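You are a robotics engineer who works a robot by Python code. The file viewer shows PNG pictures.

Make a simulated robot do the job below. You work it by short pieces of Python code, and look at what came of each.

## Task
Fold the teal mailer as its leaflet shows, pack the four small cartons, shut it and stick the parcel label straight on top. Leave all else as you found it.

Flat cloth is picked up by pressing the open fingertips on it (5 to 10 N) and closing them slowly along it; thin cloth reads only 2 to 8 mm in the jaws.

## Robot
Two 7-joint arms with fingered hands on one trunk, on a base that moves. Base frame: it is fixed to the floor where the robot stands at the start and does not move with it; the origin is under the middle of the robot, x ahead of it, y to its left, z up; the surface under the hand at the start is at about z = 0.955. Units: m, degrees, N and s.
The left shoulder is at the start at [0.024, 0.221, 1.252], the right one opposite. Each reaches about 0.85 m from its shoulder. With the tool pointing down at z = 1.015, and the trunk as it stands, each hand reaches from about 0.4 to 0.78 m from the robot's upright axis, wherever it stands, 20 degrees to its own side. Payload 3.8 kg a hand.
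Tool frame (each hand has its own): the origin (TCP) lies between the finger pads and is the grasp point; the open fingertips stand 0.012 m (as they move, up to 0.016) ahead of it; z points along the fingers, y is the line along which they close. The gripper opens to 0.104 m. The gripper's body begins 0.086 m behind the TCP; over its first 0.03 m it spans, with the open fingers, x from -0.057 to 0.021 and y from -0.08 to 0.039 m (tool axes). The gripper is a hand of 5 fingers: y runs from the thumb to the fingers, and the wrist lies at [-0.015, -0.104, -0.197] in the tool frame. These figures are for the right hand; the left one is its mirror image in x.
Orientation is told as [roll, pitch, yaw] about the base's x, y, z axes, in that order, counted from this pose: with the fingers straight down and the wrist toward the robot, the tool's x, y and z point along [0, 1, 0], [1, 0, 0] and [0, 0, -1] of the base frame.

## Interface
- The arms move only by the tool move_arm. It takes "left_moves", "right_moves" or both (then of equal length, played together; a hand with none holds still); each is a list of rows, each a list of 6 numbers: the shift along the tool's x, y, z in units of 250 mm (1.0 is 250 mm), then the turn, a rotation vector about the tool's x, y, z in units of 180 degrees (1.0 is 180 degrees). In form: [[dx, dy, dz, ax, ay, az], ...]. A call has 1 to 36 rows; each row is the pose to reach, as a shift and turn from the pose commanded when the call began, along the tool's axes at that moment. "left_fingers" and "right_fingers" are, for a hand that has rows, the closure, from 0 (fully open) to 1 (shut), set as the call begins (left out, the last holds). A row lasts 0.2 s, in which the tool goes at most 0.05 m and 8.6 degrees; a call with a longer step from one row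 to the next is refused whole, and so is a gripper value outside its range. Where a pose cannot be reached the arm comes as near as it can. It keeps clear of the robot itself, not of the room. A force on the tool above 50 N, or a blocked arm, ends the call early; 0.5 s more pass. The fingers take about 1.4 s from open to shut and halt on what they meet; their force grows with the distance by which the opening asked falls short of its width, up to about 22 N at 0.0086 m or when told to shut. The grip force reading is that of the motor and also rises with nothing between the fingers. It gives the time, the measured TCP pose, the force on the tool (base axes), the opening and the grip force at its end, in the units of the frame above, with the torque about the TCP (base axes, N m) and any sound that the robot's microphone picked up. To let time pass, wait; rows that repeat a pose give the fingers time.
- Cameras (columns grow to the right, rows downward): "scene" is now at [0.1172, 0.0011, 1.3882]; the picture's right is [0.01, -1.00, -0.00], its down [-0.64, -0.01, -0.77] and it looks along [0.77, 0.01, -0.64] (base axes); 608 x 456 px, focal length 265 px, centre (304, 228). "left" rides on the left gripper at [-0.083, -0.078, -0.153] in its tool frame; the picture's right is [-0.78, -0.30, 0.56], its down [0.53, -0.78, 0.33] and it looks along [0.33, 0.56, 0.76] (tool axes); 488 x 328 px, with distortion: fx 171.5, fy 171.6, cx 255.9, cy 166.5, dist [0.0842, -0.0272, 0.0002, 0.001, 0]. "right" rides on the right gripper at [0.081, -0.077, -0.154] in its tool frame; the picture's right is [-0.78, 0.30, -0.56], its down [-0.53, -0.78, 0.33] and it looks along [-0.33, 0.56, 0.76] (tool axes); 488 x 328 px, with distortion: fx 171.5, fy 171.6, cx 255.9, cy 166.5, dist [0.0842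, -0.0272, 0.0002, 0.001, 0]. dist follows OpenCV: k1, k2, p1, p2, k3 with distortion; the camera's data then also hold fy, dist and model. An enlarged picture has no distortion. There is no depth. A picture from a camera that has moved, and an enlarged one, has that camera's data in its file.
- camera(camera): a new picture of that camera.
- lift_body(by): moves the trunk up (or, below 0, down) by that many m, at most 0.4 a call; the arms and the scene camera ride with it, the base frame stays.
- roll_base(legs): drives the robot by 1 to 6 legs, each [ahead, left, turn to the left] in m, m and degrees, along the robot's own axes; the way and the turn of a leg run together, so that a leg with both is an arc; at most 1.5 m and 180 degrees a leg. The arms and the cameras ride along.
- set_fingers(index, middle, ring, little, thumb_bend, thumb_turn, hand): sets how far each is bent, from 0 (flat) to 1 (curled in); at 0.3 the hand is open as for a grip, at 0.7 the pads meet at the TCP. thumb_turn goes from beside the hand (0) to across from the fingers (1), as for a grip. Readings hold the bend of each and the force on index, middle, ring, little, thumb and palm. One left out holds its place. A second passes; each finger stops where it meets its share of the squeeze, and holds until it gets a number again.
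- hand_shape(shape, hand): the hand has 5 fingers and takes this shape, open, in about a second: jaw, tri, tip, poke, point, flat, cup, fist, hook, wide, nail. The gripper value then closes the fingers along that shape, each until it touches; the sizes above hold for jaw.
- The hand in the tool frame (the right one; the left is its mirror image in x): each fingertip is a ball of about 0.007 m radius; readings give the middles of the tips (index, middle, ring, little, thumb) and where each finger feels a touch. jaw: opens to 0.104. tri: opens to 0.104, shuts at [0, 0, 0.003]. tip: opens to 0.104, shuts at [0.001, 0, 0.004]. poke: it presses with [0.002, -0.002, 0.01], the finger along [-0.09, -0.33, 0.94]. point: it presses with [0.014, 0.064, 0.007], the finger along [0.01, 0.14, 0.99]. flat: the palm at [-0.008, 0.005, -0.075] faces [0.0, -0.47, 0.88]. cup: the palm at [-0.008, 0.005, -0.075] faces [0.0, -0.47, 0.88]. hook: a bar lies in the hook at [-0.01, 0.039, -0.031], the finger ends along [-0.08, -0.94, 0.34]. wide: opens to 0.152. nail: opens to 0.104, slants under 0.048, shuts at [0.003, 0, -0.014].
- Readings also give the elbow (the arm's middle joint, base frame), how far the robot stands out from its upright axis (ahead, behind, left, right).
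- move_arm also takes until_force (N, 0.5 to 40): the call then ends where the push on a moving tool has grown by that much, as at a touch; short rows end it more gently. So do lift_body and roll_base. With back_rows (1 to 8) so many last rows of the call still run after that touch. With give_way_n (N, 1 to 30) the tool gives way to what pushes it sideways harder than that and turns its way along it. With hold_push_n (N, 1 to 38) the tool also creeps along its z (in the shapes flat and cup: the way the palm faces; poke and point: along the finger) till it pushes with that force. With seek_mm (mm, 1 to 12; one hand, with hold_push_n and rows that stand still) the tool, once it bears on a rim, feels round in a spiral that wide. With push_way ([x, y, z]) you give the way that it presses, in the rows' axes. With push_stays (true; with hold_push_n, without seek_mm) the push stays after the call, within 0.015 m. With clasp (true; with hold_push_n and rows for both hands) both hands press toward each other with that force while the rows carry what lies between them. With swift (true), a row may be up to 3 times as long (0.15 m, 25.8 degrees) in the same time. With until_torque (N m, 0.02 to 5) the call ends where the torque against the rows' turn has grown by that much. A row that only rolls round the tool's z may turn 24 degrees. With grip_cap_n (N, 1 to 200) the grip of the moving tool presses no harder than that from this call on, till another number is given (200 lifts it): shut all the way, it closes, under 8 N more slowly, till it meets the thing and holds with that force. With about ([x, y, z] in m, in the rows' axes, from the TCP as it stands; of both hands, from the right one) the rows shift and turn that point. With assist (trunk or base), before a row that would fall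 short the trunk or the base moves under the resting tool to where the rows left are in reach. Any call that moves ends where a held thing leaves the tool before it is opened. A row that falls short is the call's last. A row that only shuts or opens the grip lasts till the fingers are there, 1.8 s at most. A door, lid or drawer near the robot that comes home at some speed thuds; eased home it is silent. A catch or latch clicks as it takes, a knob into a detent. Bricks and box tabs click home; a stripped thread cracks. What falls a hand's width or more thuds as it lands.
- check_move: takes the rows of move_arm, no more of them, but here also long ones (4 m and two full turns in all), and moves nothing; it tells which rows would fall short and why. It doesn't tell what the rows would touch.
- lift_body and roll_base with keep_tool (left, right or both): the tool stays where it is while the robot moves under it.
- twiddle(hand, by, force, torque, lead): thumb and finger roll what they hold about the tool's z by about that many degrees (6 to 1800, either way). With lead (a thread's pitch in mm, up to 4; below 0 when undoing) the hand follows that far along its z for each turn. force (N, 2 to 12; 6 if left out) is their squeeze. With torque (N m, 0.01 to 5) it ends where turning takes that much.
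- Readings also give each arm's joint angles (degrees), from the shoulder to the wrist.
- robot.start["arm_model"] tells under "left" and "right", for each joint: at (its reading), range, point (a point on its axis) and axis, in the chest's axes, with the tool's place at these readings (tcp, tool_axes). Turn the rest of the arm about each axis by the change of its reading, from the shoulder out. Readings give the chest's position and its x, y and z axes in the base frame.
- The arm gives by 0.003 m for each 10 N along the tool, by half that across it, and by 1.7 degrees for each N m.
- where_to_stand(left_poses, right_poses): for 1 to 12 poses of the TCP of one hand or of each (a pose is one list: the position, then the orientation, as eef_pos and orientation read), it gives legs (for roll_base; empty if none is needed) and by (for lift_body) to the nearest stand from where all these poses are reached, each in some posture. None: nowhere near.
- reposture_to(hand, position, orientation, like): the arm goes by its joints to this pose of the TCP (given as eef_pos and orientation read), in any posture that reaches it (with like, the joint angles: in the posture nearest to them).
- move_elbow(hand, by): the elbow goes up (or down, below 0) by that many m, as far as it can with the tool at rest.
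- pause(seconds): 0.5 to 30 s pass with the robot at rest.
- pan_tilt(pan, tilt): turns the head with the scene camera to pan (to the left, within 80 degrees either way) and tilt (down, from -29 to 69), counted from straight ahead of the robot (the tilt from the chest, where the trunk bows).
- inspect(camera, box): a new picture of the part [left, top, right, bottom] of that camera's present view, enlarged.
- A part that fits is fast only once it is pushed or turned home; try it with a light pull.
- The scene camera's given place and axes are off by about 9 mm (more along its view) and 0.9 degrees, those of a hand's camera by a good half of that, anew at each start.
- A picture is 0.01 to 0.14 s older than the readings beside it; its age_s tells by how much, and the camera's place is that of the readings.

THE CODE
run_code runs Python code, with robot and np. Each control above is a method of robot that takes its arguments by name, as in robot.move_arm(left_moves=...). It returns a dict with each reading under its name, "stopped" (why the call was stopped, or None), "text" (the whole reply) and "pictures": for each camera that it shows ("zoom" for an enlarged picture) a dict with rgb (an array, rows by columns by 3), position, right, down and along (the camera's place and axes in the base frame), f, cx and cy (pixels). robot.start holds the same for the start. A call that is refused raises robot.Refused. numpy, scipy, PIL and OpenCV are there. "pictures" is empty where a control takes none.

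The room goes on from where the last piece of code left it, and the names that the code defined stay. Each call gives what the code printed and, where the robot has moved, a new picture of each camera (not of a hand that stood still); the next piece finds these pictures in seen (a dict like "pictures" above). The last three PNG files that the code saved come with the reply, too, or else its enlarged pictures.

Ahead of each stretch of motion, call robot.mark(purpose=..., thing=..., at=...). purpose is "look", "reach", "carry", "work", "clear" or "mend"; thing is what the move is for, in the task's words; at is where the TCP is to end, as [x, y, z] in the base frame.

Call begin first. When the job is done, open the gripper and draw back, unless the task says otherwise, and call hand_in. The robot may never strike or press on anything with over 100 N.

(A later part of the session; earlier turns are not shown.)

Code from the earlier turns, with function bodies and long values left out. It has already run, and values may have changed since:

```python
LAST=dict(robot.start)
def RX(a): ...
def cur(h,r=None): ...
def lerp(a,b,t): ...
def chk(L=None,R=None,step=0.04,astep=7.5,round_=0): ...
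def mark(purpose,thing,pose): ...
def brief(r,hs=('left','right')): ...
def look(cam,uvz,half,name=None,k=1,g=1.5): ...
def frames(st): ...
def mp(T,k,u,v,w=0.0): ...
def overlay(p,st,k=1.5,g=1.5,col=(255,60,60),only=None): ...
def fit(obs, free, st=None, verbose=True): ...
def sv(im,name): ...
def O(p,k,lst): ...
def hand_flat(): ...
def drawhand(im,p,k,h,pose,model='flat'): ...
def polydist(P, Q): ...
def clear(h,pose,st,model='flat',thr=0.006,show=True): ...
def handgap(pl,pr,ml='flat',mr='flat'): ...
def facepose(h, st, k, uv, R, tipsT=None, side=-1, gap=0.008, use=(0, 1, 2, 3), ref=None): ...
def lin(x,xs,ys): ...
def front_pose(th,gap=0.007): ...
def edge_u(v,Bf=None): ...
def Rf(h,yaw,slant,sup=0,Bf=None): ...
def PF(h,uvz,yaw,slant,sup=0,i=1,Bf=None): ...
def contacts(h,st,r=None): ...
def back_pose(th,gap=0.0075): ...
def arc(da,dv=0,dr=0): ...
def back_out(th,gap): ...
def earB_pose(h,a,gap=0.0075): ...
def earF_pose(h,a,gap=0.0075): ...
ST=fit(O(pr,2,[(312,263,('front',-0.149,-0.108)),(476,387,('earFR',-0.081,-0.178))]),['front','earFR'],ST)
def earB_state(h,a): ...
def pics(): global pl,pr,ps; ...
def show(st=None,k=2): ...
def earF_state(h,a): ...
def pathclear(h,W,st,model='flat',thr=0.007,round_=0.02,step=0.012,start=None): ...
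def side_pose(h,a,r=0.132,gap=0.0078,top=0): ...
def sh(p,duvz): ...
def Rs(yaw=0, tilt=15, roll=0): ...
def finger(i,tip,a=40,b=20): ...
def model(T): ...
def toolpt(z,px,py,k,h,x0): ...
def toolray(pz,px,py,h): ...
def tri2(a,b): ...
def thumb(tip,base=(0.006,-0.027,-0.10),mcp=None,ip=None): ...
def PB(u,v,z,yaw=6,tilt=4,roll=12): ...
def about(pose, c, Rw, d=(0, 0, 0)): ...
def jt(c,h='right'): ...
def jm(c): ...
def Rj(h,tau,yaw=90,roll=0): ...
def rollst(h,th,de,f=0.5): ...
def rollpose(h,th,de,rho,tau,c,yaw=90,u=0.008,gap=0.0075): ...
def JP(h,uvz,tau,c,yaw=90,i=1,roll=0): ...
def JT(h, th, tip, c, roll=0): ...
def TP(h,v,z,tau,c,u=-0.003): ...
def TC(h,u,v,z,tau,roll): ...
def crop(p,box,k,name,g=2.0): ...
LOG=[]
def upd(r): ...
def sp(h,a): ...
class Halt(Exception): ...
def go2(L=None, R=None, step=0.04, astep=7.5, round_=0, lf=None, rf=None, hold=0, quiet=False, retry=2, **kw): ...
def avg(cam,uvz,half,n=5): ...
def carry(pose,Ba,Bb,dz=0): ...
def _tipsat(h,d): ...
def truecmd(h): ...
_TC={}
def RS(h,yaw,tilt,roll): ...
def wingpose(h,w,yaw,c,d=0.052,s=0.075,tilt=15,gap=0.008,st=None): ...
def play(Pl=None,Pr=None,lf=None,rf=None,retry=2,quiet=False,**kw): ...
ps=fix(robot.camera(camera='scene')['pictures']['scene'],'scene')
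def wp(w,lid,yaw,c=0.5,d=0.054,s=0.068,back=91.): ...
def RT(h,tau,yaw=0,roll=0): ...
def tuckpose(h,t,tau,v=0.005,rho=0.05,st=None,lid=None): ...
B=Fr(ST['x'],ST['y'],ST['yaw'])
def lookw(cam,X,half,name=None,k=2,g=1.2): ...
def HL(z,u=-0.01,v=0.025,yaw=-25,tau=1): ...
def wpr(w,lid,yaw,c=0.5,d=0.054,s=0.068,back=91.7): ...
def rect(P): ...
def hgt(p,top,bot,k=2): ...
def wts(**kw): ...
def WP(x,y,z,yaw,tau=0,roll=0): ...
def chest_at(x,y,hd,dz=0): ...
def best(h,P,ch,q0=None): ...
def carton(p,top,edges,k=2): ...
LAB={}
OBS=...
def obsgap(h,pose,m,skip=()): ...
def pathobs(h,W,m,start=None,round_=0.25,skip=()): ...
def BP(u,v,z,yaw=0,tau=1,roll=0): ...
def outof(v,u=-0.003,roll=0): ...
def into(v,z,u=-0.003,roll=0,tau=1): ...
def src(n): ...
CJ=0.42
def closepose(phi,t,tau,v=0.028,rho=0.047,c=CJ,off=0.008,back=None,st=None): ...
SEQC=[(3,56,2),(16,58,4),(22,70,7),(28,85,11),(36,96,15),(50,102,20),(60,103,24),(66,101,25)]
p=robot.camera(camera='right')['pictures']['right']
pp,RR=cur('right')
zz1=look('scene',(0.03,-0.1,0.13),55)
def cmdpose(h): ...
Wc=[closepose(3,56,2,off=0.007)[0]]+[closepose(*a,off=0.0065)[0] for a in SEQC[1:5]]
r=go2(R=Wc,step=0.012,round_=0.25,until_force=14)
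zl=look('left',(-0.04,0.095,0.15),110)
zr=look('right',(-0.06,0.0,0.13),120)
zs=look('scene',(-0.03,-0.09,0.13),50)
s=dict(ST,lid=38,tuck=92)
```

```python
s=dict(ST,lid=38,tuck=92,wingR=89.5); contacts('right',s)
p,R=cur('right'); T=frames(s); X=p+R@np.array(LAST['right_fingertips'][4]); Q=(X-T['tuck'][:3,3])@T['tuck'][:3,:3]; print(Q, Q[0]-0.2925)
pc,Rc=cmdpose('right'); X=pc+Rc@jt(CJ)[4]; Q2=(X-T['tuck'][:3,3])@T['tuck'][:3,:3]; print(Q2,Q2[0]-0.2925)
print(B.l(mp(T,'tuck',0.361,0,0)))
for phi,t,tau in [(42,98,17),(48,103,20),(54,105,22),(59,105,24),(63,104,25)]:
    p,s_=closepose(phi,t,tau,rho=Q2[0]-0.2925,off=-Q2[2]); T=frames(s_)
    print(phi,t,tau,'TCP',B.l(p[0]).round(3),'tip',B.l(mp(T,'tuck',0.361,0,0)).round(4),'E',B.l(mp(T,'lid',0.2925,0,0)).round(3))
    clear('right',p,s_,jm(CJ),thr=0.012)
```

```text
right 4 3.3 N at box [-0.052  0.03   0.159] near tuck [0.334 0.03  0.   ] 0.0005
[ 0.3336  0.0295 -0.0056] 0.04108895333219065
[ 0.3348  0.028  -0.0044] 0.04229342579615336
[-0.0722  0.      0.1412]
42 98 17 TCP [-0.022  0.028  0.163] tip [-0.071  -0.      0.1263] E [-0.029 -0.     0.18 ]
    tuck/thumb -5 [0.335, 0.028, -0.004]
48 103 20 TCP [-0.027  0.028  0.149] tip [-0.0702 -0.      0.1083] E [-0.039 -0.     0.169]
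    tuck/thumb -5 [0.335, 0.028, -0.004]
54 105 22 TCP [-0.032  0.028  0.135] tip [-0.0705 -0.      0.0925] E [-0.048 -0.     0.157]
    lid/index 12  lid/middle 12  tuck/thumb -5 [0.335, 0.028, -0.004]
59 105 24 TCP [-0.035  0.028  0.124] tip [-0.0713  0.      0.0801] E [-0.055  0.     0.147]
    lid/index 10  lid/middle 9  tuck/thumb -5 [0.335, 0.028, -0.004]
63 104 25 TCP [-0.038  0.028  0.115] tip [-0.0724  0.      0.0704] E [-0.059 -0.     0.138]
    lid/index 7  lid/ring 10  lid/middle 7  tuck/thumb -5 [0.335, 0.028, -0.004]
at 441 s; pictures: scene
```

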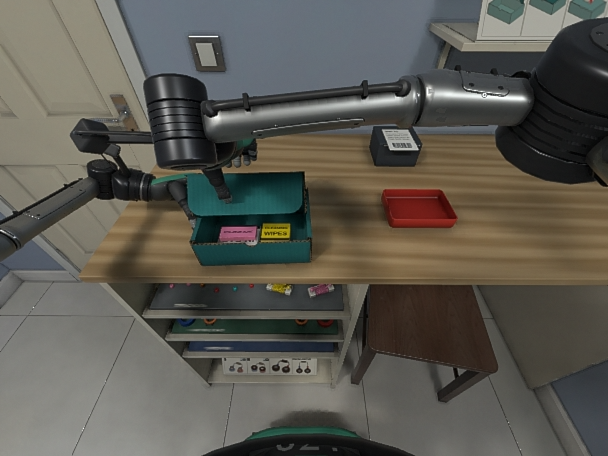

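```python
Wc=[closepose(*a,rho=0.0423,off=0.005)[0] for a in [(42,97,17),(48,101.5,20),(54,103.5,22),(59,103.5,24),(65,102.5,25)]]
mark('work','lid and tuck flap',Wc[-1])
r=go2(R=Wc,step=0.012,round_=0.25,until_force=9)
brief(r)
s=dict(ST,lid=65,tuck=102.5,wingR=89.5)
contacts('right',s); contacts('left',s)
pics()
zl=look('left',(-0.06,0.06,0.1),110); zr=look('right',(-0.07,0.0,0.08),130)
sv(overlay(zl,s,2),'a.png');sv(overlay(zr,s,2),'b.png');sv(overlay(ps,s,2),'c.png')
```

```text
right t 443.9 box [-0.0384  0.026   0.1109] ori [0.0, -24.8, -2.0] F [-3.4 -0.1  1.7] ff [0.0, 0.0, 0.0, 0.0, 3.7, 0.0] op 0.0613 q [99.5, 4.1, -104.7, 108.1, 32.4, -91.7, 108.7]
   touch [None, None, None, None, [0.0002, -0.0346, 0.0067]]
left t 443.9 box [0.0374 0.0882 0.0562] ori [-64.9, -0.2, -37.1] F [ 3.8 -0.3 -0.2] ff [3.8, 0.0, 0.0, 0.0, 0.0, 0.0] op 0.0992 q [59.7, 45.7, -63.4, 56.2, 142.6, -73.3, -21.5]
   touch [[-0.0067, 0.0543, 0.0052], None, None, None, None]
right t 443.9 box [-0.0384  0.026   0.1109] ori [0.0, -24.8, -2.0] F [-3.4 -0.1  1.7] ff [0.0, 0.0, 0.0, 0.0, 3.7, 0.0] op 0.0613 q [99.5, 4.1, -104.7, 108.1, 32.4, -91.7, 108.7]
   touch [None, None, None, None, [0.0002, -0.0346, 0.0067]]
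   right 4 3.7 N at box [-0.067  0.026  0.09 ] near tuck [0.336 0.026 0.002] 0.0022
   left 0 3.8 N at box [0.078 0.051 0.06 ] near back [ 0.132  0.051 -0.006] 0.0058
at 444 s; pictures: scene, right, a.png, b.png, c.png
```

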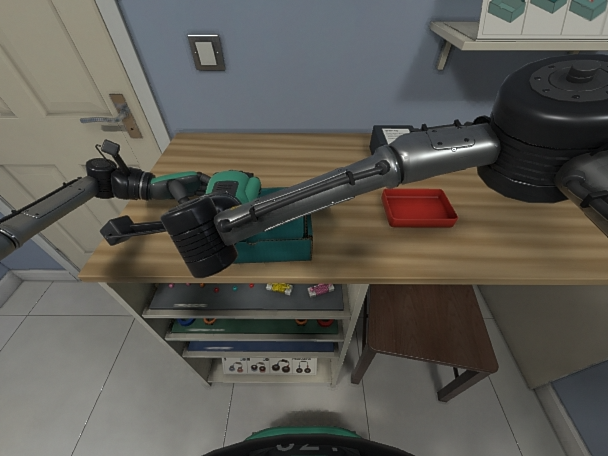

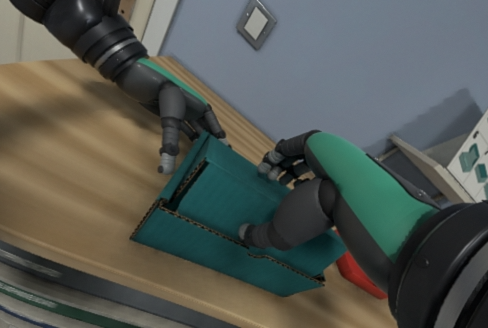

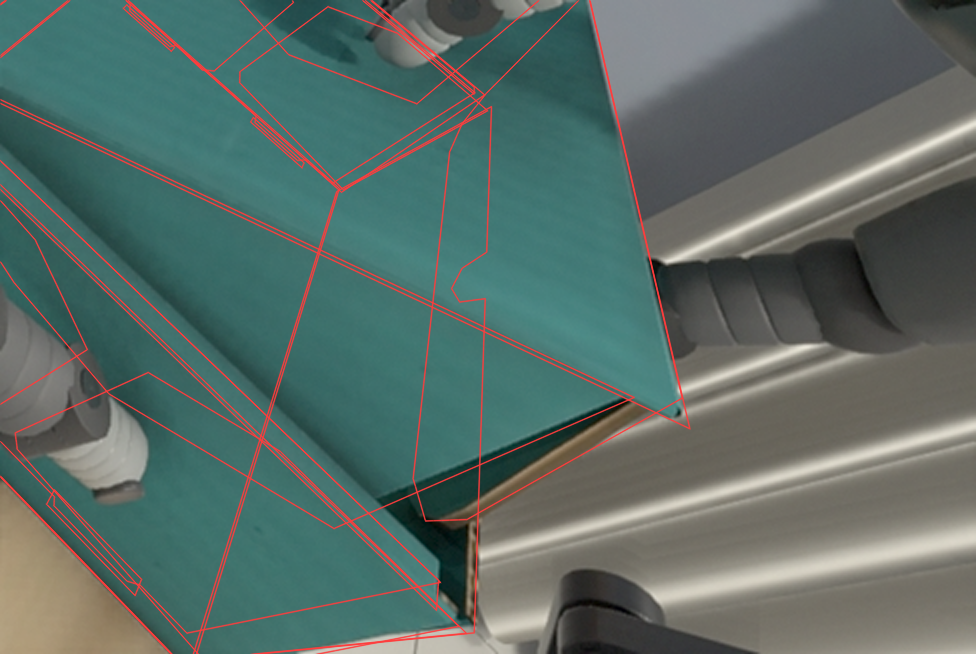

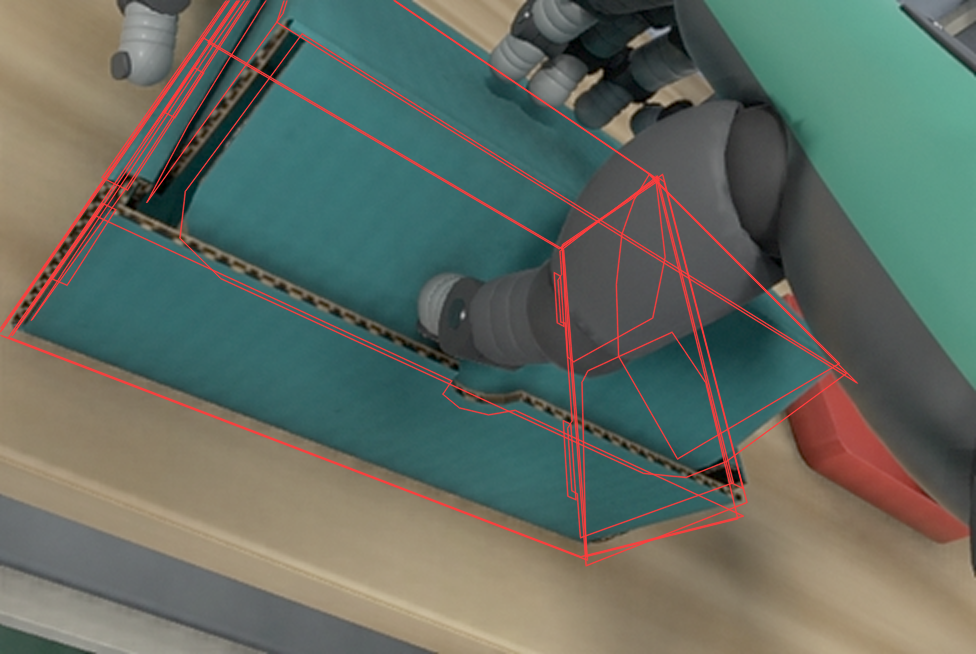

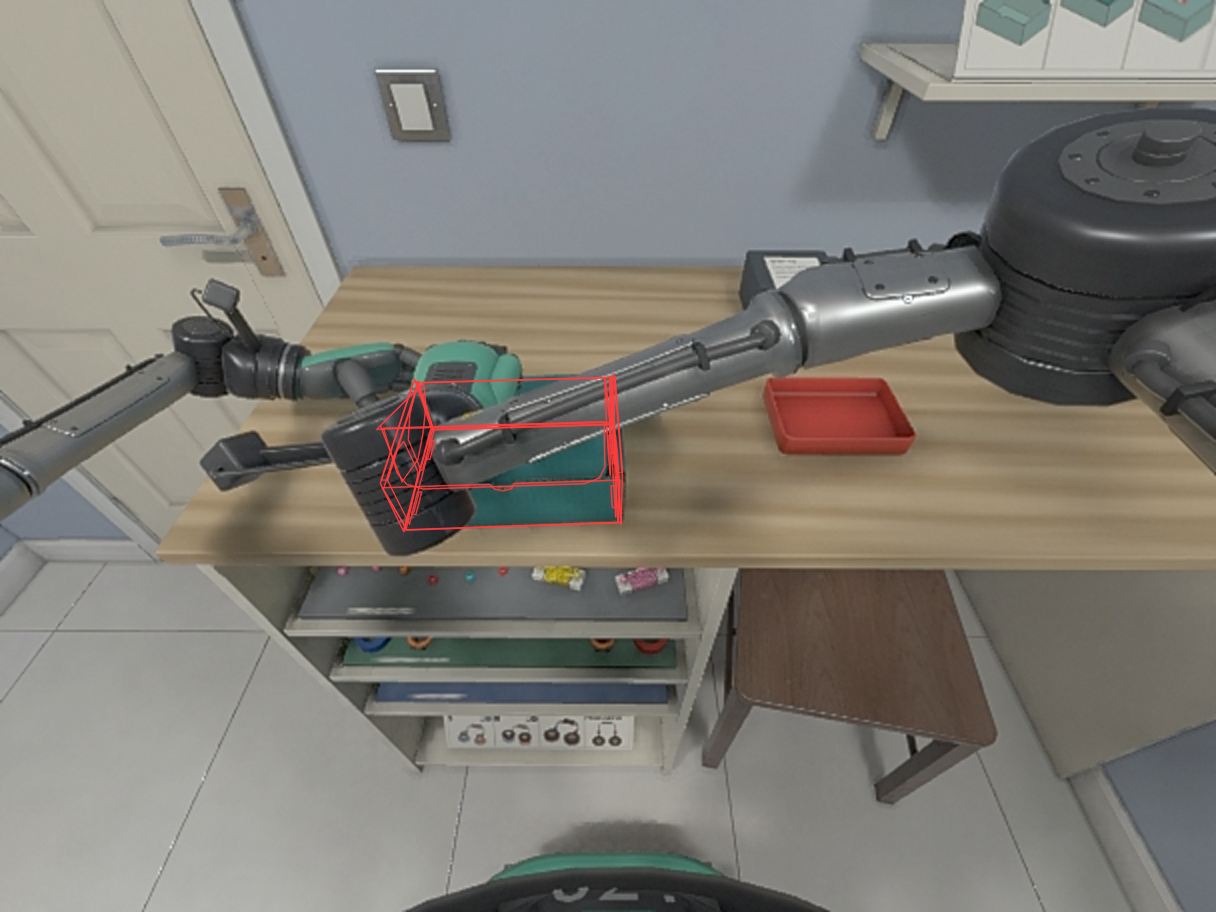

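```python
obs=O(zr,2,[(590,543,('front',-0.0737,-0.108)),(742,494,('front',-0.149,-0.108)),(121,205,('front',-0.149,0.108)),(457,368,('front',-0.149,0.011)),(523,397,('front',-0.149,-0.011)),
  (200,402,('front',-0.0737,0.108),('front',-0.0737,-0.108)),(300,36,('tuck',0.2925,0.0945)),(220,150,('tuck',0.2925,0.0945),('tuck',0.342,0.0945))])
obs+=O(zl,2,[(683,413,('lid',0.2925,0.1)),(597,30,('lid',0.2925,0.1),('lid',0.2925,-0.1)),(471,560,('front',-0.149,0.108),('front',-0.149,-0.108)),(540,470,('tuck',0.2925,0.0945),('tuck',0.342,0.0945))])
s=fit(obs,['x','y','yaw','front','lid','tuck'],dict(ST,lid=65,tuck=102,wingR=89.5,back=91))
sv(overlay(zl,s,2),'a.png');sv(overlay(zr,s,2),'b.png')
T=frames(s); p,R=cur('right')
for t_ in LAST['right_fingertips']:
    X=p+R@np.array(t_); Q=(X-T['lid'][:3,3])@T['lid'][:3,:3]; print(B.l(X).round(4),Q.round(4))
print('tip',B.l(mp(T,'tuck',0.361,0,0)).round(4),'front',B.l(mp(T,'front',-0.149,0.03,0)).round(4))
```

```text
{'x': 0.4424, 'y': 0.1361, 'yaw': -1.0, 'front': 87.2, 'lid': 66.0, 'tuck': 100.8} res mm [2.7 0.  2.3 0.7 0.8 1.4 2.2 1.2 0.3 2.2 1.  0.2]
[-0.0033  0.0316  0.1226] [ 0.2377  0.0322 -0.0121]
[-0.0032  0.0148  0.1245] [ 0.2387  0.0154 -0.0137]
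[-0.0025 -0.0015  0.1263] [ 0.239  -0.0009 -0.0155]
[-0.0098 -0.0159  0.1364] [ 0.2499 -0.0151 -0.0219]
[-0.0728  0.0266  0.0918] [0.2897 0.0285 0.0435]
tip [-0.0723 -0.002   0.066 ] front [-0.0757  0.028   0.077 ]
at 444 s; pictures: a.png, b.png
```

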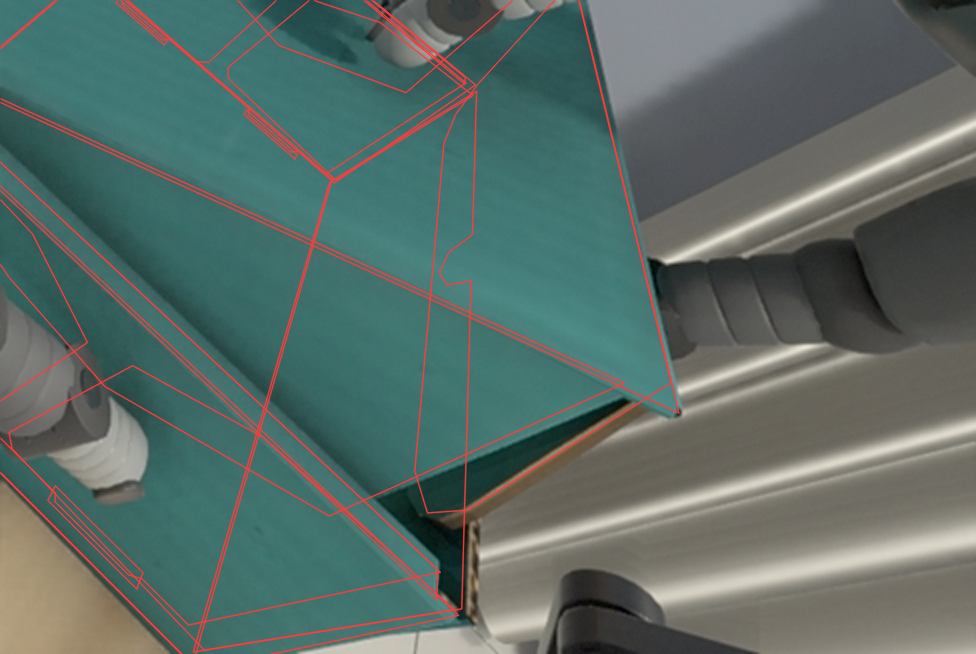

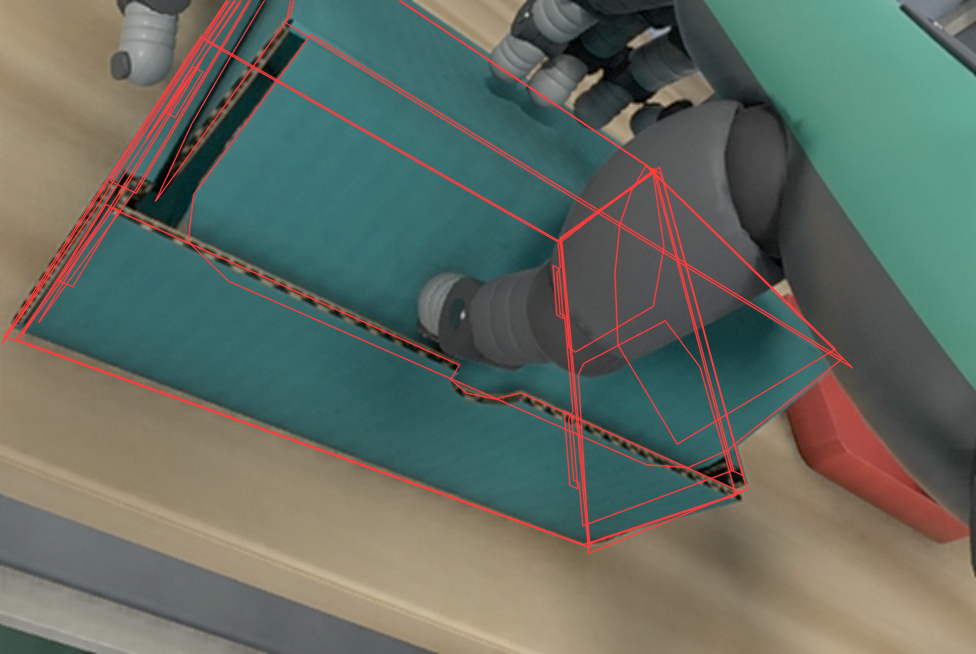

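```python
SC=dict(s,front=85,x=0.4435)
def tuck_for(phi,st):
    # tuck angle at which it lies on the front wall's top edge / tip on the wall
    for t in np.arange(80,110,0.25):
        T=frames(dict(st,lid=phi,tuck=t)); ok=True
        for rr_ in np.linspace(0.0,0.0685,15):
            X=mp(T,'tuck',0.2925+rr_,0.03,-0.0015); Q=(X-T['front'][:3,3])@T['front'][:3,:3]
            if Q[0]>-0.149 and Q[2]<0.0015: ok=False
        if ok: return t
def presspose(phi,tau,s_=0.09,v=0.032,off=0.008,st=None):
    st=dict(st or SC,lid=phi); T=frames(st); X=mp(T,'lid',0.1485+s_,v,-off); R=RT('right',tau)
    return (X-R@jt(CJ)[0],R),st
SP=[(66,21),(72,14.5),(78,7.5),(84,1),(89,-4)]
for phi,tau in SP:
    p,s_=presspose(phi,tau); s_['tuck']=tuck_for(phi,s_)
    print(phi,tau,'t',s_['tuck'],'TCP',B.l(p[0]).round(3),'thumb',B.l(p[0]+p[1]@jt(CJ)[4]).round(3))
    clear('right',p,s_,jm(CJ),thr=0.012); print(handgap(cur('left'),p,jm(0),jm(CJ)))
chk(None,[presspose(*a)[0] for a in SP])
```

```text
66 21 t 80.0 TCP [-0.04   0.025  0.109] thumb [-0.075  0.025  0.093]
    front/thumb 7  lid/index 0 [0.239, 0.032, -0.008] lid/ring 3  lid/middle -1 [0.238, 0.015, -0.007] tuck/thumb -9 [0.329, 0.028, -0.001]
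(0.093, 'index', 'index')
72 14.5 t 99.0 TCP [-0.045  0.025  0.105] thumb [-0.082  0.025  0.093]
    front/thumb 7  lid/index 0 [0.239, 0.032, -0.008] lid/ring 3  lid/middle -1 [0.239, 0.015, -0.007] tuck/thumb 6 
(0.09, 'thumb', 'index')
78 7.5 t 97.25 TCP [-0.049  0.025  0.1  ] thumb [-0.086  0.025  0.093]
    front/thumb 9  lid/index 0 [0.239, 0.032, -0.008] lid/ring 3  lid/thumb 11  lid/middle -1 [0.239, 0.015, -0.007] tuck/thumb 10 
(0.086, 'thumb', 'index')
84 1 t 94.0 TCP [-0.051  0.025  0.095] thumb [-0.089  0.025  0.092]
    front/thumb 10  lid/index 0 [0.239, 0.032, -0.008] lid/ring 3  lid/thumb 12  lid/middle -1 [0.239, 0.015, -0.007] tuck/thumb 12 
(0.082, 'thumb', 'index')
89 -4 t 90.5 TCP [-0.052  0.025  0.091] thumb [-0.09   0.025  0.091]
    front/thumb 10  lid/index 0 [0.239, 0.032, -0.008] lid/ring 3  lid/middle -1 [0.239, 0.015, -0.007]
(0.079, 'thumb', 'index')
4 rows: every row is in reach
right fingertips at the last pose, as now bent (base frame): [[0.426, 0.168, 1.039], [0.426, 0.152, 1.04], [0.426, 0.135, 1.042], [0.426, 0.121, 1.054], [0.351, 0.166, 1.045]]
at 444 s; pictures: scene
```

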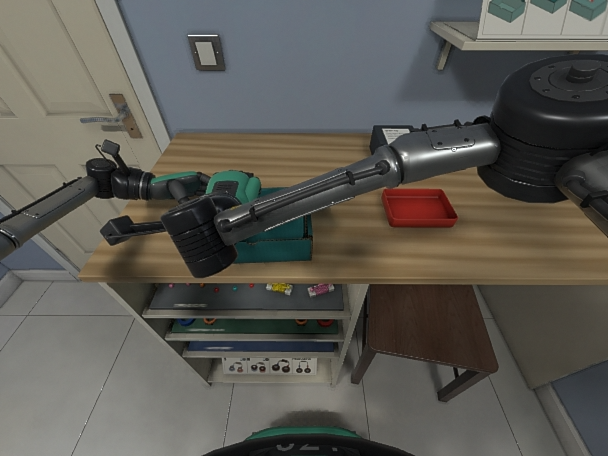

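```python
Wc=[presspose(*a)[0] for a in SP+[(93,-5)]]
mark('work','lid',Wc[-1])
r=go2(R=Wc,step=0.01,astep=4,round_=0.25,until_force=13)
brief(r); print(r.get('heard'))
s=dict(SC,lid=90,tuck=90)
contacts('right',s); contacts('left',s)
pics()
zl=look('left',(-0.02,0.06,0.08),130); zr=look('right',(-0.04,0.0,0.08),150)
sv(overlay(zl,s,2),'a.png');sv(overlay(zr,s,2),'b.png');sv(overlay(ps,s,2),'c.png')
```

```text
right t 446.1 box [-0.0512  0.0251  0.0907] ori [0.0, 4.2, -2.3] F [1.9 0.1 8.4] ff [3.3, 4.3, 0.0, 0.1, 0.0, 0.0] op 0.0601 q [94.6, 6.2, -93.9, 95.4, 59.0, -85.2, 89.8]
   touch [[0.01, 0.0403, 0.0111], [-0.0084, 0.0361, 0.0118], None, None, None]
left t 446.1 box [0.0371 0.0888 0.0548] ori [-64.6, 0.0, -37.2] F [0.4 0.2 0. ] ff [0.0, 0.1, 0.0, 0.0, 0.0, 0.0] op 0.0989 q [59.6, 45.6, -63.5, 56.2, 142.6, -73.5, -21.6]
right t 446.1 box [-0.0512  0.0251  0.0907] ori [0.0, 4.2, -2.3] F [1.9 0.1 8.4] ff [3.3, 4.3, 0.0, 0.1, 0.0, 0.0] op 0.0601 q [94.6, 6.2, -93.9, 95.4, 59.0, -85.2, 89.8]
   touch [[0.01, 0.0403, 0.0111], [-0.0084, 0.0361, 0.0118], None, None, None]
None
   right 0 3.3 N at box [-0.012  0.035  0.077] near lid [ 0.235  0.036 -0.002] 0.0016
   right 1 4.3 N at box [-0.016  0.017  0.076] near lid [ 0.24   0.017 -0.001] 0.0013
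at 446 s; pictures: scene, right, a.png, b.png, c.png
```

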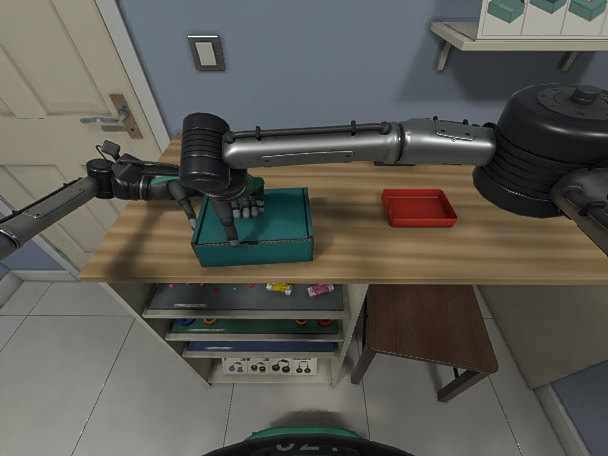

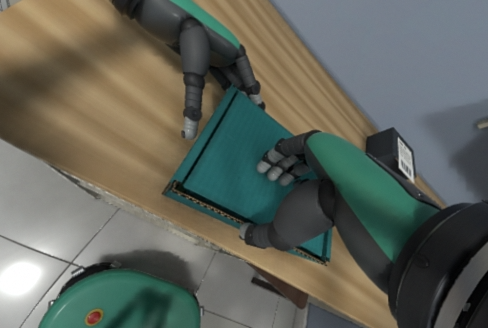

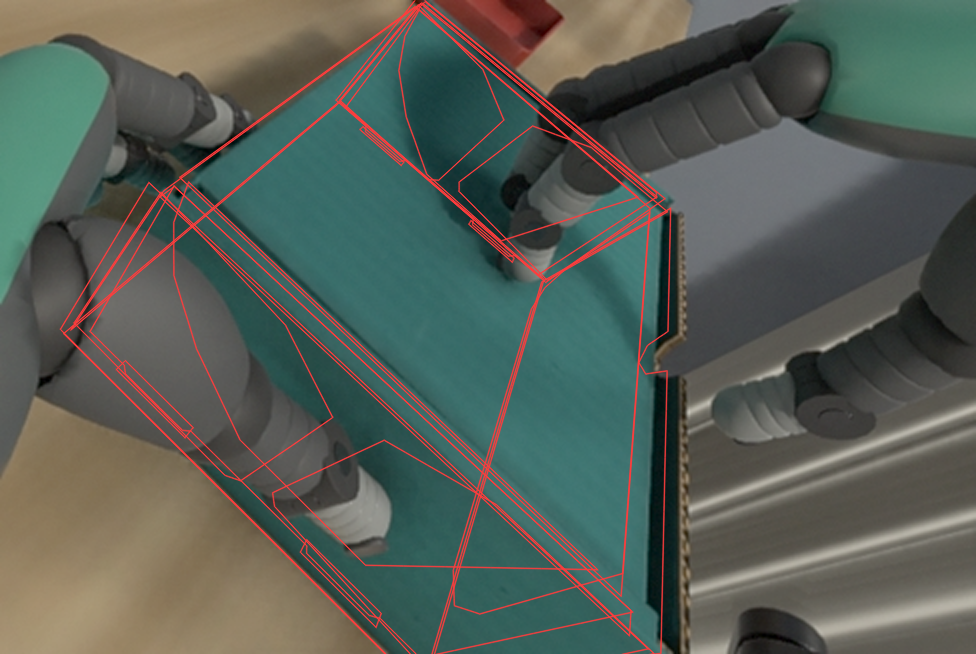

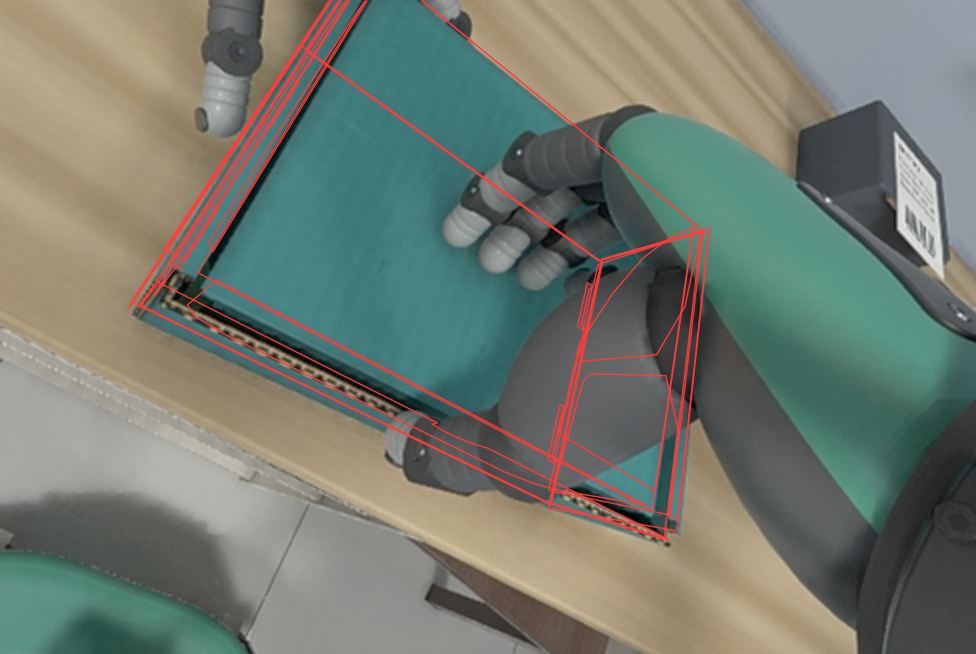

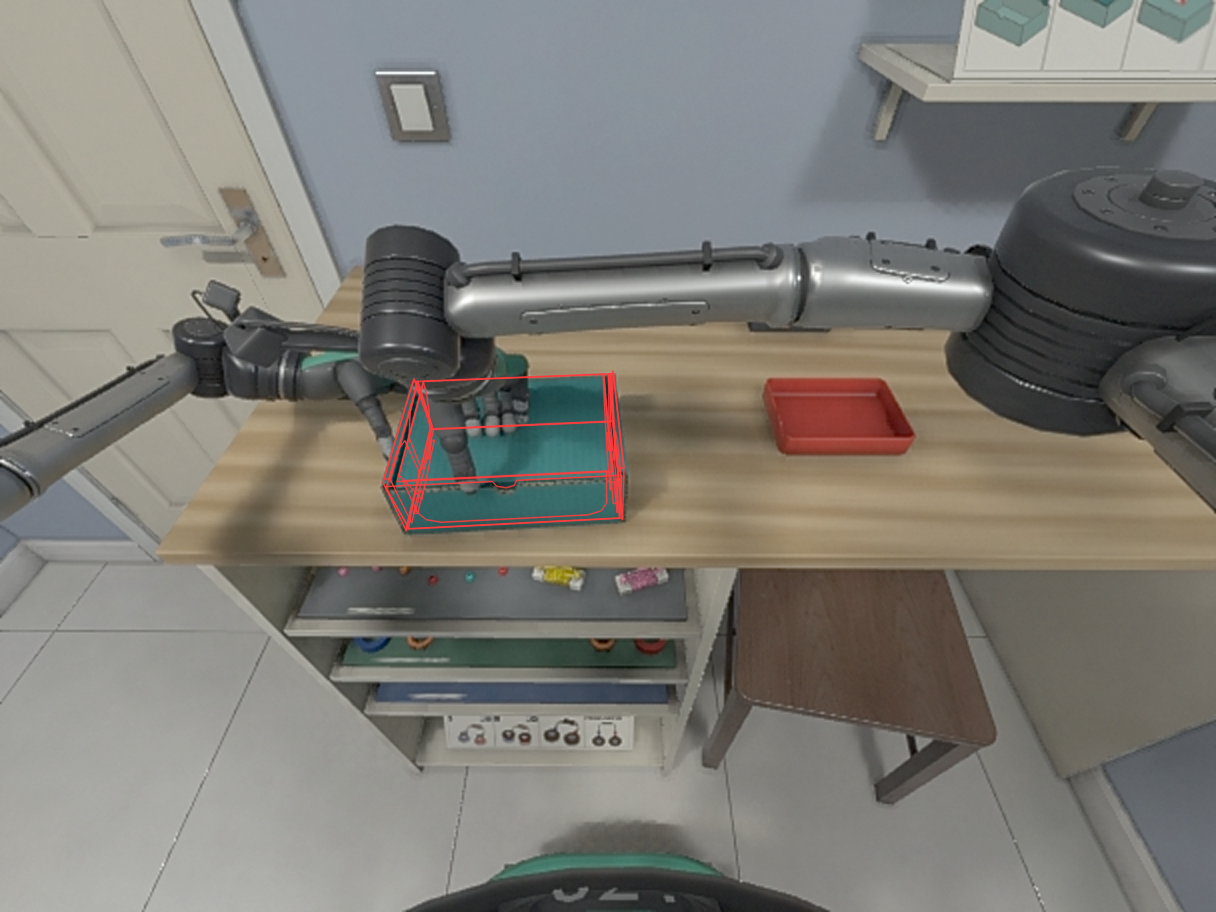

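```python
c0=cmdpose('right'); print(B.l(c0[0]))
tg=(c0[0]+np.array([0,0,-0.008]),c0[1])
mark('work','lid',tg)
r=go2(R=[tg],step=0.002,until_force=8)
print(r.get('stopped'),r.get('heard'))
contacts('right',s)
zl=look('left',(-0.06,0.08,0.08),60,'a.png',2); zr=look('right',(-0.07,0.08,0.08),60,'b.png',2); zs=look('scene',(-0.0,-0.05,0.07),55,'c.png',1.6)
```

```text
[-0.052   0.0254  0.0848]
STOPPED: stopped in row 4 (right hand): the force on the tool changed by as much as was asked; the commanded pose now lies on the row's line, as far along as t
right t 447.4 box [-0.0495  0.0263  0.0898] ori [0.0, 4.2, -2.2] F [ 0.9 -0.4  2.2] ff [2.2, 0.7, 0.0, 0.0, 0.0, 0.1] op 0.0613 q [94.5, 6.1, -93.7, 95.2, 58.9, -85.4, 89.5]
   touch [[0.0086, 0.04, 0.0121], [-0.0062, 0.0372, 0.0115], None, None, None]
stopped in row 4 (right hand): the force on the tool changed by as much as was asked; the commanded pose now lies on the row's line, as far along as the tool got None
   right 0 2.2 N at box [-0.011  0.035  0.075] near lid [0.234 0.036 0.   ] 0.0003
   right 1 0.7 N at box [-0.013  0.02   0.076] near lid [ 0.237  0.021 -0.001] 0.0006
at 447 s; pictures: scene, a.png, b.png, c.png
```

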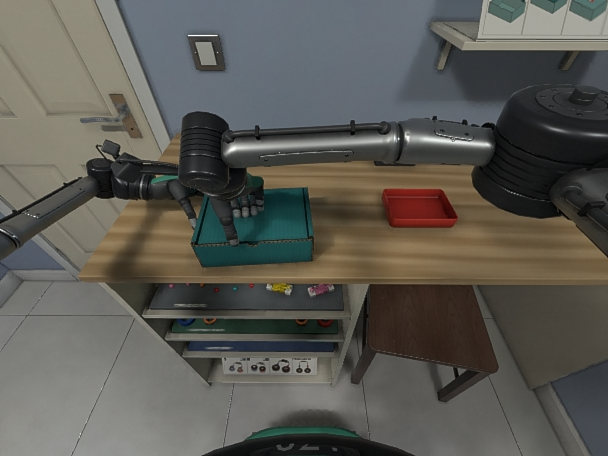

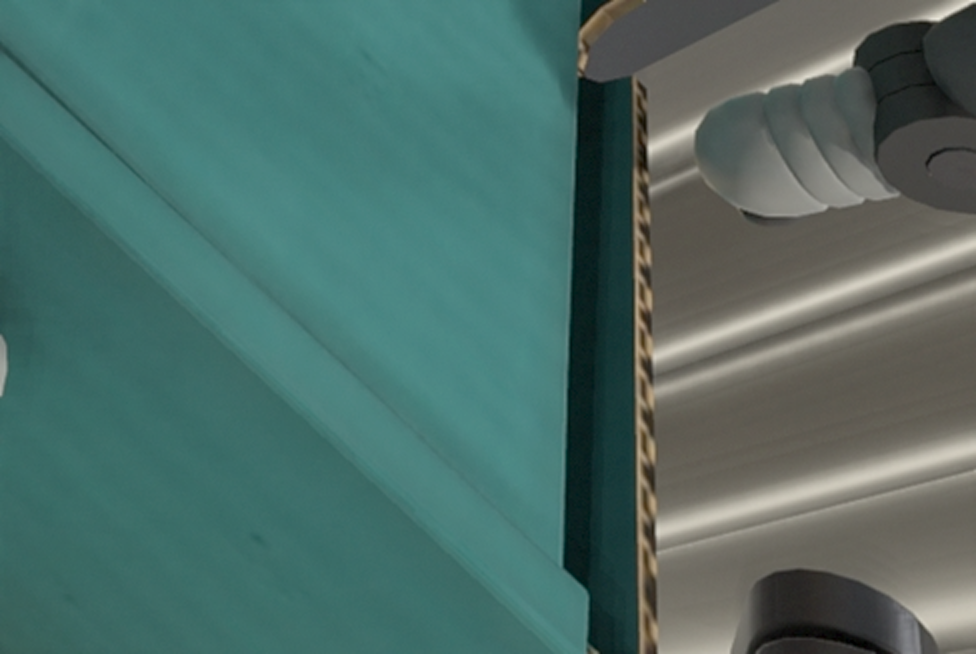

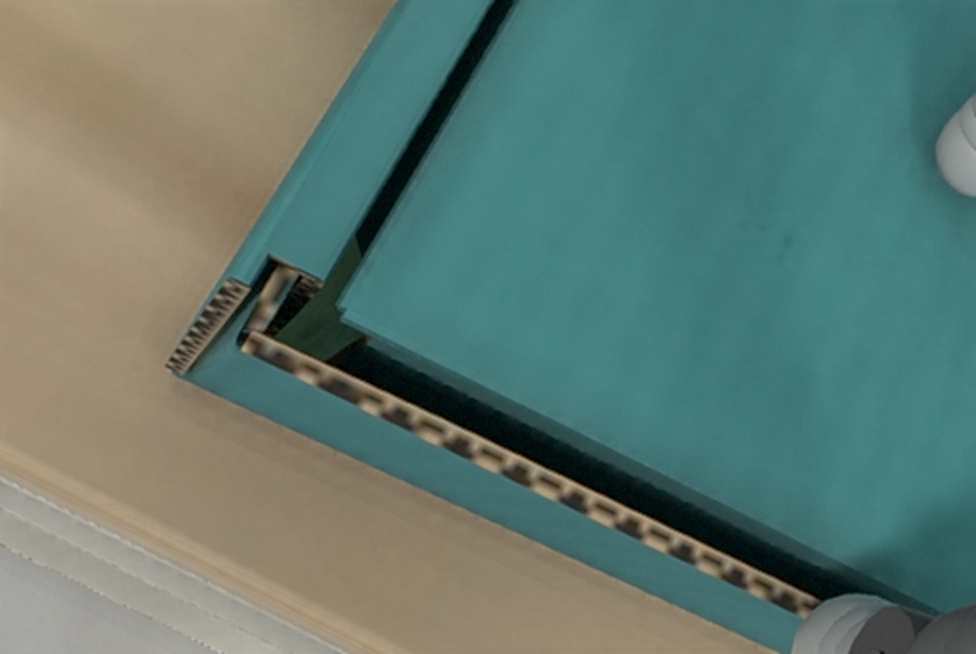

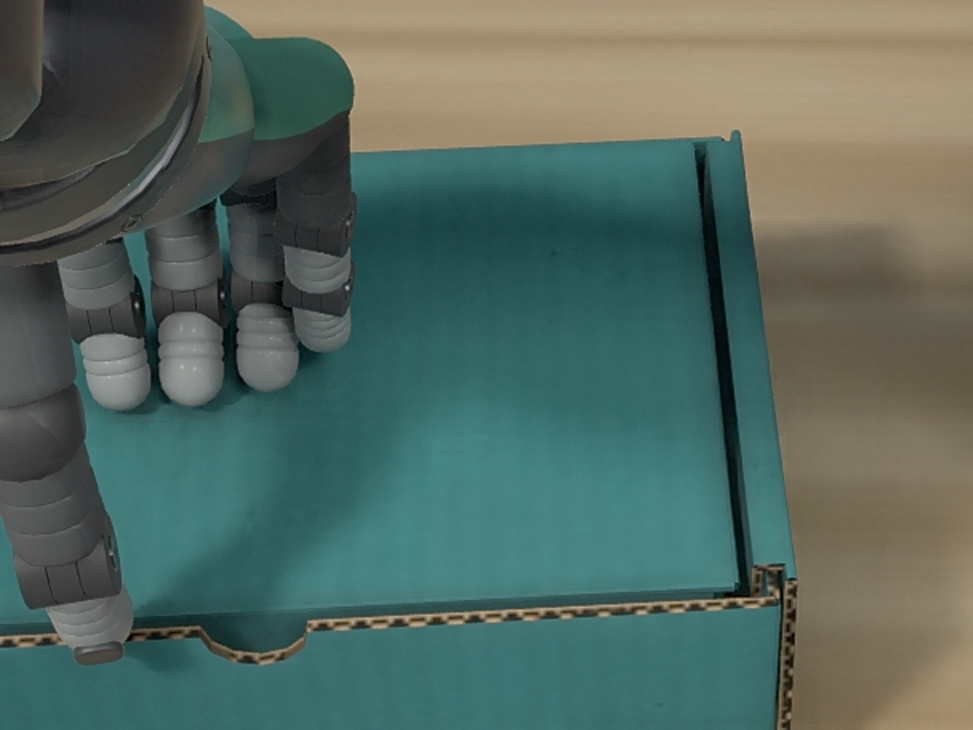

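```python
import re, json
rowsF=[];rowsT=[]
for t_ in LOG:
    for hh in ('left','right'):
        m1=re.search(hh+r'_bend: (\[.*?\])',t_); m2=re.search(hh+r'_fingertips: (\[\[.*?\]\])',t_); m3=re.search(hh+r'_shape: (\w+)',t_); m4=re.search(hh+r'_finger forces: (\[.*?\])',t_)
        if m1 and m2:
            b_=json.loads(m1.group(1)); tp=json.loads(m2.group(1)); ff=json.loads(m4.group(1))
            rowsF.append((b_[0],b_[1],tp[0][1],tp[0][2],tp[1][1],tp[1][2],m3.group(1) if m3 else None,ff[0]))
            rowsT.append((b_[4],b_[5],abs(tp[4][0]),tp[4][1],tp[4][2],m3.group(1) if m3 else None,ff[4]))
seenb=set()
for r_ in sorted(rowsF,key=lambda a:a[0]):
    k_=(round(r_[0]/0.03),r_[6])
    if k_ not in seenb and r_[7]<0.5: seenb.add(k_); print(r_)
seenb=set()
for r_ in sorted(rowsT,key=lambda a:a[0]):
    k_=(round(r_[0]/0.04),r_[5])
    if k_ not in seenb and r_[6]<0.5: seenb.add(k_); print('T',r_)
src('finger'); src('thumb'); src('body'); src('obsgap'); print(OBS, LAB)
z=lookw('right',(0.71,-0.255,1.02),45,'a.png')
```

```text
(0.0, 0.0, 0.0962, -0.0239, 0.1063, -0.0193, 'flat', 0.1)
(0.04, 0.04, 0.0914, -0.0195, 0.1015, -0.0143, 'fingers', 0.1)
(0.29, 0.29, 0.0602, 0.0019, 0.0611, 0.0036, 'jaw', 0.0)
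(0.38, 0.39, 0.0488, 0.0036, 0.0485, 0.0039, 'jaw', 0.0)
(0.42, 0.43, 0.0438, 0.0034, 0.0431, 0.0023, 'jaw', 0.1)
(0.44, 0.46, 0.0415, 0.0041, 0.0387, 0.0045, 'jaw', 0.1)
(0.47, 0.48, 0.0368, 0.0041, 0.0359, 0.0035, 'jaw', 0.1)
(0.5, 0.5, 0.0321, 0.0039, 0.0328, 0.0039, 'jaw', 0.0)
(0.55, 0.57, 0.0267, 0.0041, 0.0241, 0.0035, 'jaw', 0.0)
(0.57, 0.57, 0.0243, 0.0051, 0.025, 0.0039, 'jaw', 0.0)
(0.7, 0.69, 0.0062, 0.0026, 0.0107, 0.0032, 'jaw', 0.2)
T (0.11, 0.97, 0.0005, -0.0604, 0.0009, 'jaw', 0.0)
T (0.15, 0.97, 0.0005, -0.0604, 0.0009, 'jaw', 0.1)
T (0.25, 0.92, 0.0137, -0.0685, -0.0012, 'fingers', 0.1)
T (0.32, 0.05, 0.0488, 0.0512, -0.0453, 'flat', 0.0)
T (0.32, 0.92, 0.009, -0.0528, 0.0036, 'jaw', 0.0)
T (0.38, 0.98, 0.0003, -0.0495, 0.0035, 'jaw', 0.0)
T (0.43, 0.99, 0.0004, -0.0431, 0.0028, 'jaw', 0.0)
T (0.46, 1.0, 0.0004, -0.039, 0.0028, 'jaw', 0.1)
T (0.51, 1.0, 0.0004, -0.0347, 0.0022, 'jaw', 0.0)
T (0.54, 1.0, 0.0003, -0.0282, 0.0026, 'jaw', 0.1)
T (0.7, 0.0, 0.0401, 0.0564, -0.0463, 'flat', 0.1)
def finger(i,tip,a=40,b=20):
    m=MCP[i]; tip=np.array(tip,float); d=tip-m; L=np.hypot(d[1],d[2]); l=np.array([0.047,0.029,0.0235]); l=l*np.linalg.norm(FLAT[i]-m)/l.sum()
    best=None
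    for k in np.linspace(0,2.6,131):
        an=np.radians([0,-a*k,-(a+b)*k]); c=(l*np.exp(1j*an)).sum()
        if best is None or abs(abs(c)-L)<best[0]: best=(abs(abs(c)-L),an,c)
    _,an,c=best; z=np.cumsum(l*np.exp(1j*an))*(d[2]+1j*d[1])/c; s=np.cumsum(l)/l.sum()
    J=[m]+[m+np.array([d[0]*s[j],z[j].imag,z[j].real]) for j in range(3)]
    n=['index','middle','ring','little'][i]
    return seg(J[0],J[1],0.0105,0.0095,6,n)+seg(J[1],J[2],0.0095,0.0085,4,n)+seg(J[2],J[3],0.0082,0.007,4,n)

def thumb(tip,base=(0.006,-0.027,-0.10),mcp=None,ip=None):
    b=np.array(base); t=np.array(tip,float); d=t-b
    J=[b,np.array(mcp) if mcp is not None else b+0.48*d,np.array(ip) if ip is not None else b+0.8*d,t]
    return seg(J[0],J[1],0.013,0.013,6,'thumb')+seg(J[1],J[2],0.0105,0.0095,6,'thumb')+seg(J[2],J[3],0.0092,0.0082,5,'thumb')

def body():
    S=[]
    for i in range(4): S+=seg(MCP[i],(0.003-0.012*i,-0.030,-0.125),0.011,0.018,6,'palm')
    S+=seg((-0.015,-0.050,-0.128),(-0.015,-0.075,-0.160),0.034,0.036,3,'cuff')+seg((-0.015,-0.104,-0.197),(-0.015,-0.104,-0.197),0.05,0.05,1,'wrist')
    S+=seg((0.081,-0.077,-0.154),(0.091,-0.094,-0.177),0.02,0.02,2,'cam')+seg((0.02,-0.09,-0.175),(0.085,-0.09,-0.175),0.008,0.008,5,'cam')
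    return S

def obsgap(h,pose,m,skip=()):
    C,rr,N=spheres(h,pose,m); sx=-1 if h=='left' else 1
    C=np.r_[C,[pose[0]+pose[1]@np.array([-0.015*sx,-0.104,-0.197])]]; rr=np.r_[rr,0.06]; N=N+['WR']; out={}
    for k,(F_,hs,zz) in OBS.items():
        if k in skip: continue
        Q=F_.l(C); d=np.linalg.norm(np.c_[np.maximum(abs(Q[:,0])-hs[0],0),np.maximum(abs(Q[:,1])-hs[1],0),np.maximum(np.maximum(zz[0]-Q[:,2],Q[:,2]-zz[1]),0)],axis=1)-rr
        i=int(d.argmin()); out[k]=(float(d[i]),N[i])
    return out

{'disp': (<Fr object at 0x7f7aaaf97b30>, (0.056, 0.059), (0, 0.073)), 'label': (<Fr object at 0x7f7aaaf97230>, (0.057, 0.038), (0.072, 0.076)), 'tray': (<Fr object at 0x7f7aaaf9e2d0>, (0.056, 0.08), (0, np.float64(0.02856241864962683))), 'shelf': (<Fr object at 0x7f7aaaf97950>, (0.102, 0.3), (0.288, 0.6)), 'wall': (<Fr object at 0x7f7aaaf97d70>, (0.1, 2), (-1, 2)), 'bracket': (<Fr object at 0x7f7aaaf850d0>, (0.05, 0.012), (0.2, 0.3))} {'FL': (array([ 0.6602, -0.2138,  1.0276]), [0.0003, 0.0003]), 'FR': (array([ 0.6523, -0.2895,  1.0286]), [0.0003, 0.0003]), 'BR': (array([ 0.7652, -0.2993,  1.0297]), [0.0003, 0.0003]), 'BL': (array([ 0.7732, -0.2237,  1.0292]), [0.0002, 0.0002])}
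at 447 s; pictures: a.png
```

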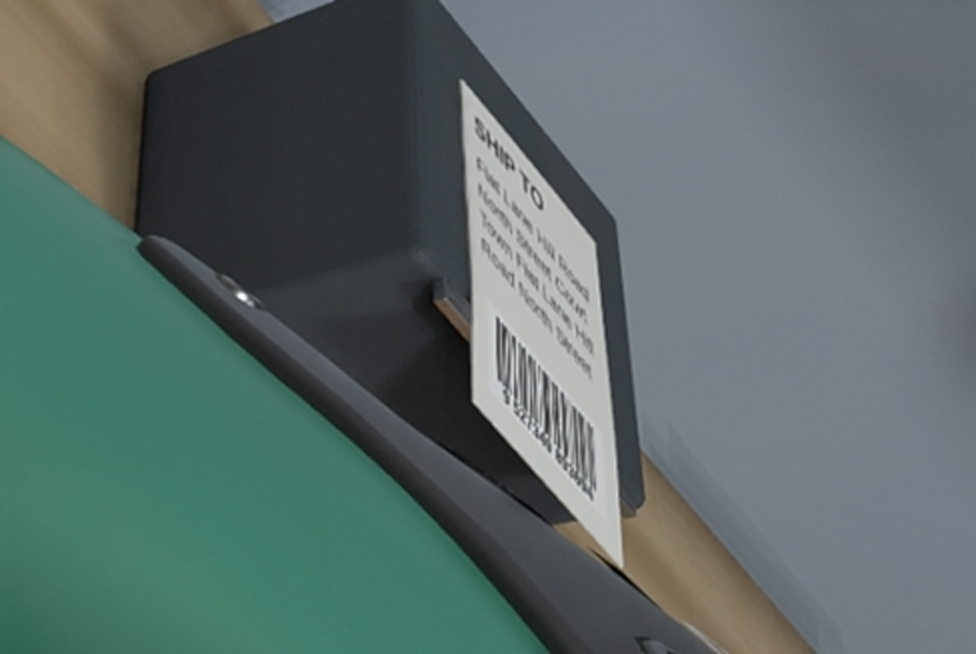

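```python
SS=dict(ST,x=0.4405,y=0.135,yaw=-1.0,lid=90,tuck=85,wingR=89.5,back=90.5)
LC=(LAB['FL'][0]+LAB['FR'][0])/2; LF_=(LAB['BL'][0]+LAB['BR'][0])/2; ld=(LF_-LC); ld[2]=0; ld/=np.linalg.norm(ld); lyaw=np.degrees(np.arctan2(ld[1],ld[0])); print(LC,lyaw)
def LP(d,dz=0,tau=55,side=0):
    X=LC+ld*d+np.array([-ld[1],ld[0],0])*side; return WP(X[0],X[1],X[2]+dz,lyaw,tau)
CG=0.58
c0=cmdpose('right')
Rup=(c0[0]+np.array([0,0,0.035]),c0[1])
WRl=[Rup,WP(0.44,0.02,1.115,-3,15),WP(0.53,-0.17,1.10,-5,42),LP(-0.06,0.015,54),LP(-0.035,0,55)]
pathclear('right',WRl,SS,jm(CG),thr=0.008,round_=0.25)
pathobs('right',WRl+[LP(0.012)],jm(CG))
for tau in (55,58,60): print(tau,obsgap('right',LP(0.012,0,tau),jm(CG)))
LHV=(B.w((0.03,0.135,0.135)),RT('left',12,-65))
WLl=[(B.w((0.052,0.11,0.064)),RS('left',35,25,0)),(B.w((0.055,0.15,0.10)),lerp((np.zeros(3),RS('left',35,25,0)),(np.zeros(3),LHV[1]),0.4)[1]),LHV]
print('left'); pathclear('left',WLl,SS,jm(0),thr=0.008,round_=0.25)
chk(WLl,WRl,round_=0.25); chk(WLl+[(B.w((0.035,0.0,0.09)),RT('left',3,-65))],WRl+[LP(0.012)],round_=0.25)
ch=chest_at(-0.0543,0.0741,-4.3) if True else None
```

```text
[ 0.6562 -0.2516  1.0281] -4.984246055530663
49 {'disp': (0.014, 'middle', 48, [0.668, -0.253, 1.028]), 'label': (0.011, 'middle', 46, [0.645, -0.251, 1.028]), 'tray': (0.012, 'WR', 47, [0.656, -0.252, 1.028])}
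55 {'disp': (0.014414236557463732, 'middle'), 'label': (0.01141423655746373, 'middle'), 'tray': (0.01232452405104753, 'WR'), 'shelf': (0.1476959897301264, 'ring'), 'wall': (0.189073691118078, 'middle'), 'bracket': (0.1522607388410623, 'ring')}
58 {'disp': (0.015422227381792074, 'middle'), 'label': (0.012422227381792071, 'middle'), 'tray': (0.0007188717496196678, 'WR'), 'shelf': (0.1487331029097078, 'ring'), 'wall': (0.19021714965026223, 'middle'), 'bracket': (0.15368001157949773, 'ring')}
60 {'disp': (0.016060435957225342, 'middle'), 'label': (0.013060369990716657, 'middle'), 'tray': (-0.007044863297634915, 'WR'), 'shelf': (0.14949521531300136, 'middle'), 'wall': (0.1910080911768474, 'middle'), 'bracket': (0.15467998718439338, 'ring')}
left
14 rows: every row is in reach
left fingertips at the last pose, as now bent (base frame): [[0.492, 0.216, 1.099], [0.508, 0.221, 1.098], [0.523, 0.228, 1.102], [0.536, 0.24, 1.12], [0.452, 0.325, 1.077]]
right fingertips at the last pose, as now bent (base frame): [[0.647, -0.246, 1.056], [0.646, -0.262, 1.057], [0.642, -0.278, 1.059], [0.63, -0.291, 1.064], [0.602, -0.247, 0.995]]
15 rows: every row is in reach
left fingertips at the last pose, as now bent (base frame): [[0.492, 0.081, 1.045], [0.508, 0.085, 1.044], [0.524, 0.092, 1.048], [0.537, 0.101, 1.067], [0.452, 0.191, 1.041]]
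right fingertips at the last pose, as now bent (base frame): [[0.693, -0.25, 1.056], [0.693, -0.266, 1.057], [0.689, -0.282, 1.059], [0.677, -0.295, 1.064], [0.649, -0.251, 0.995]]
at 447 s; pictures: scene
```

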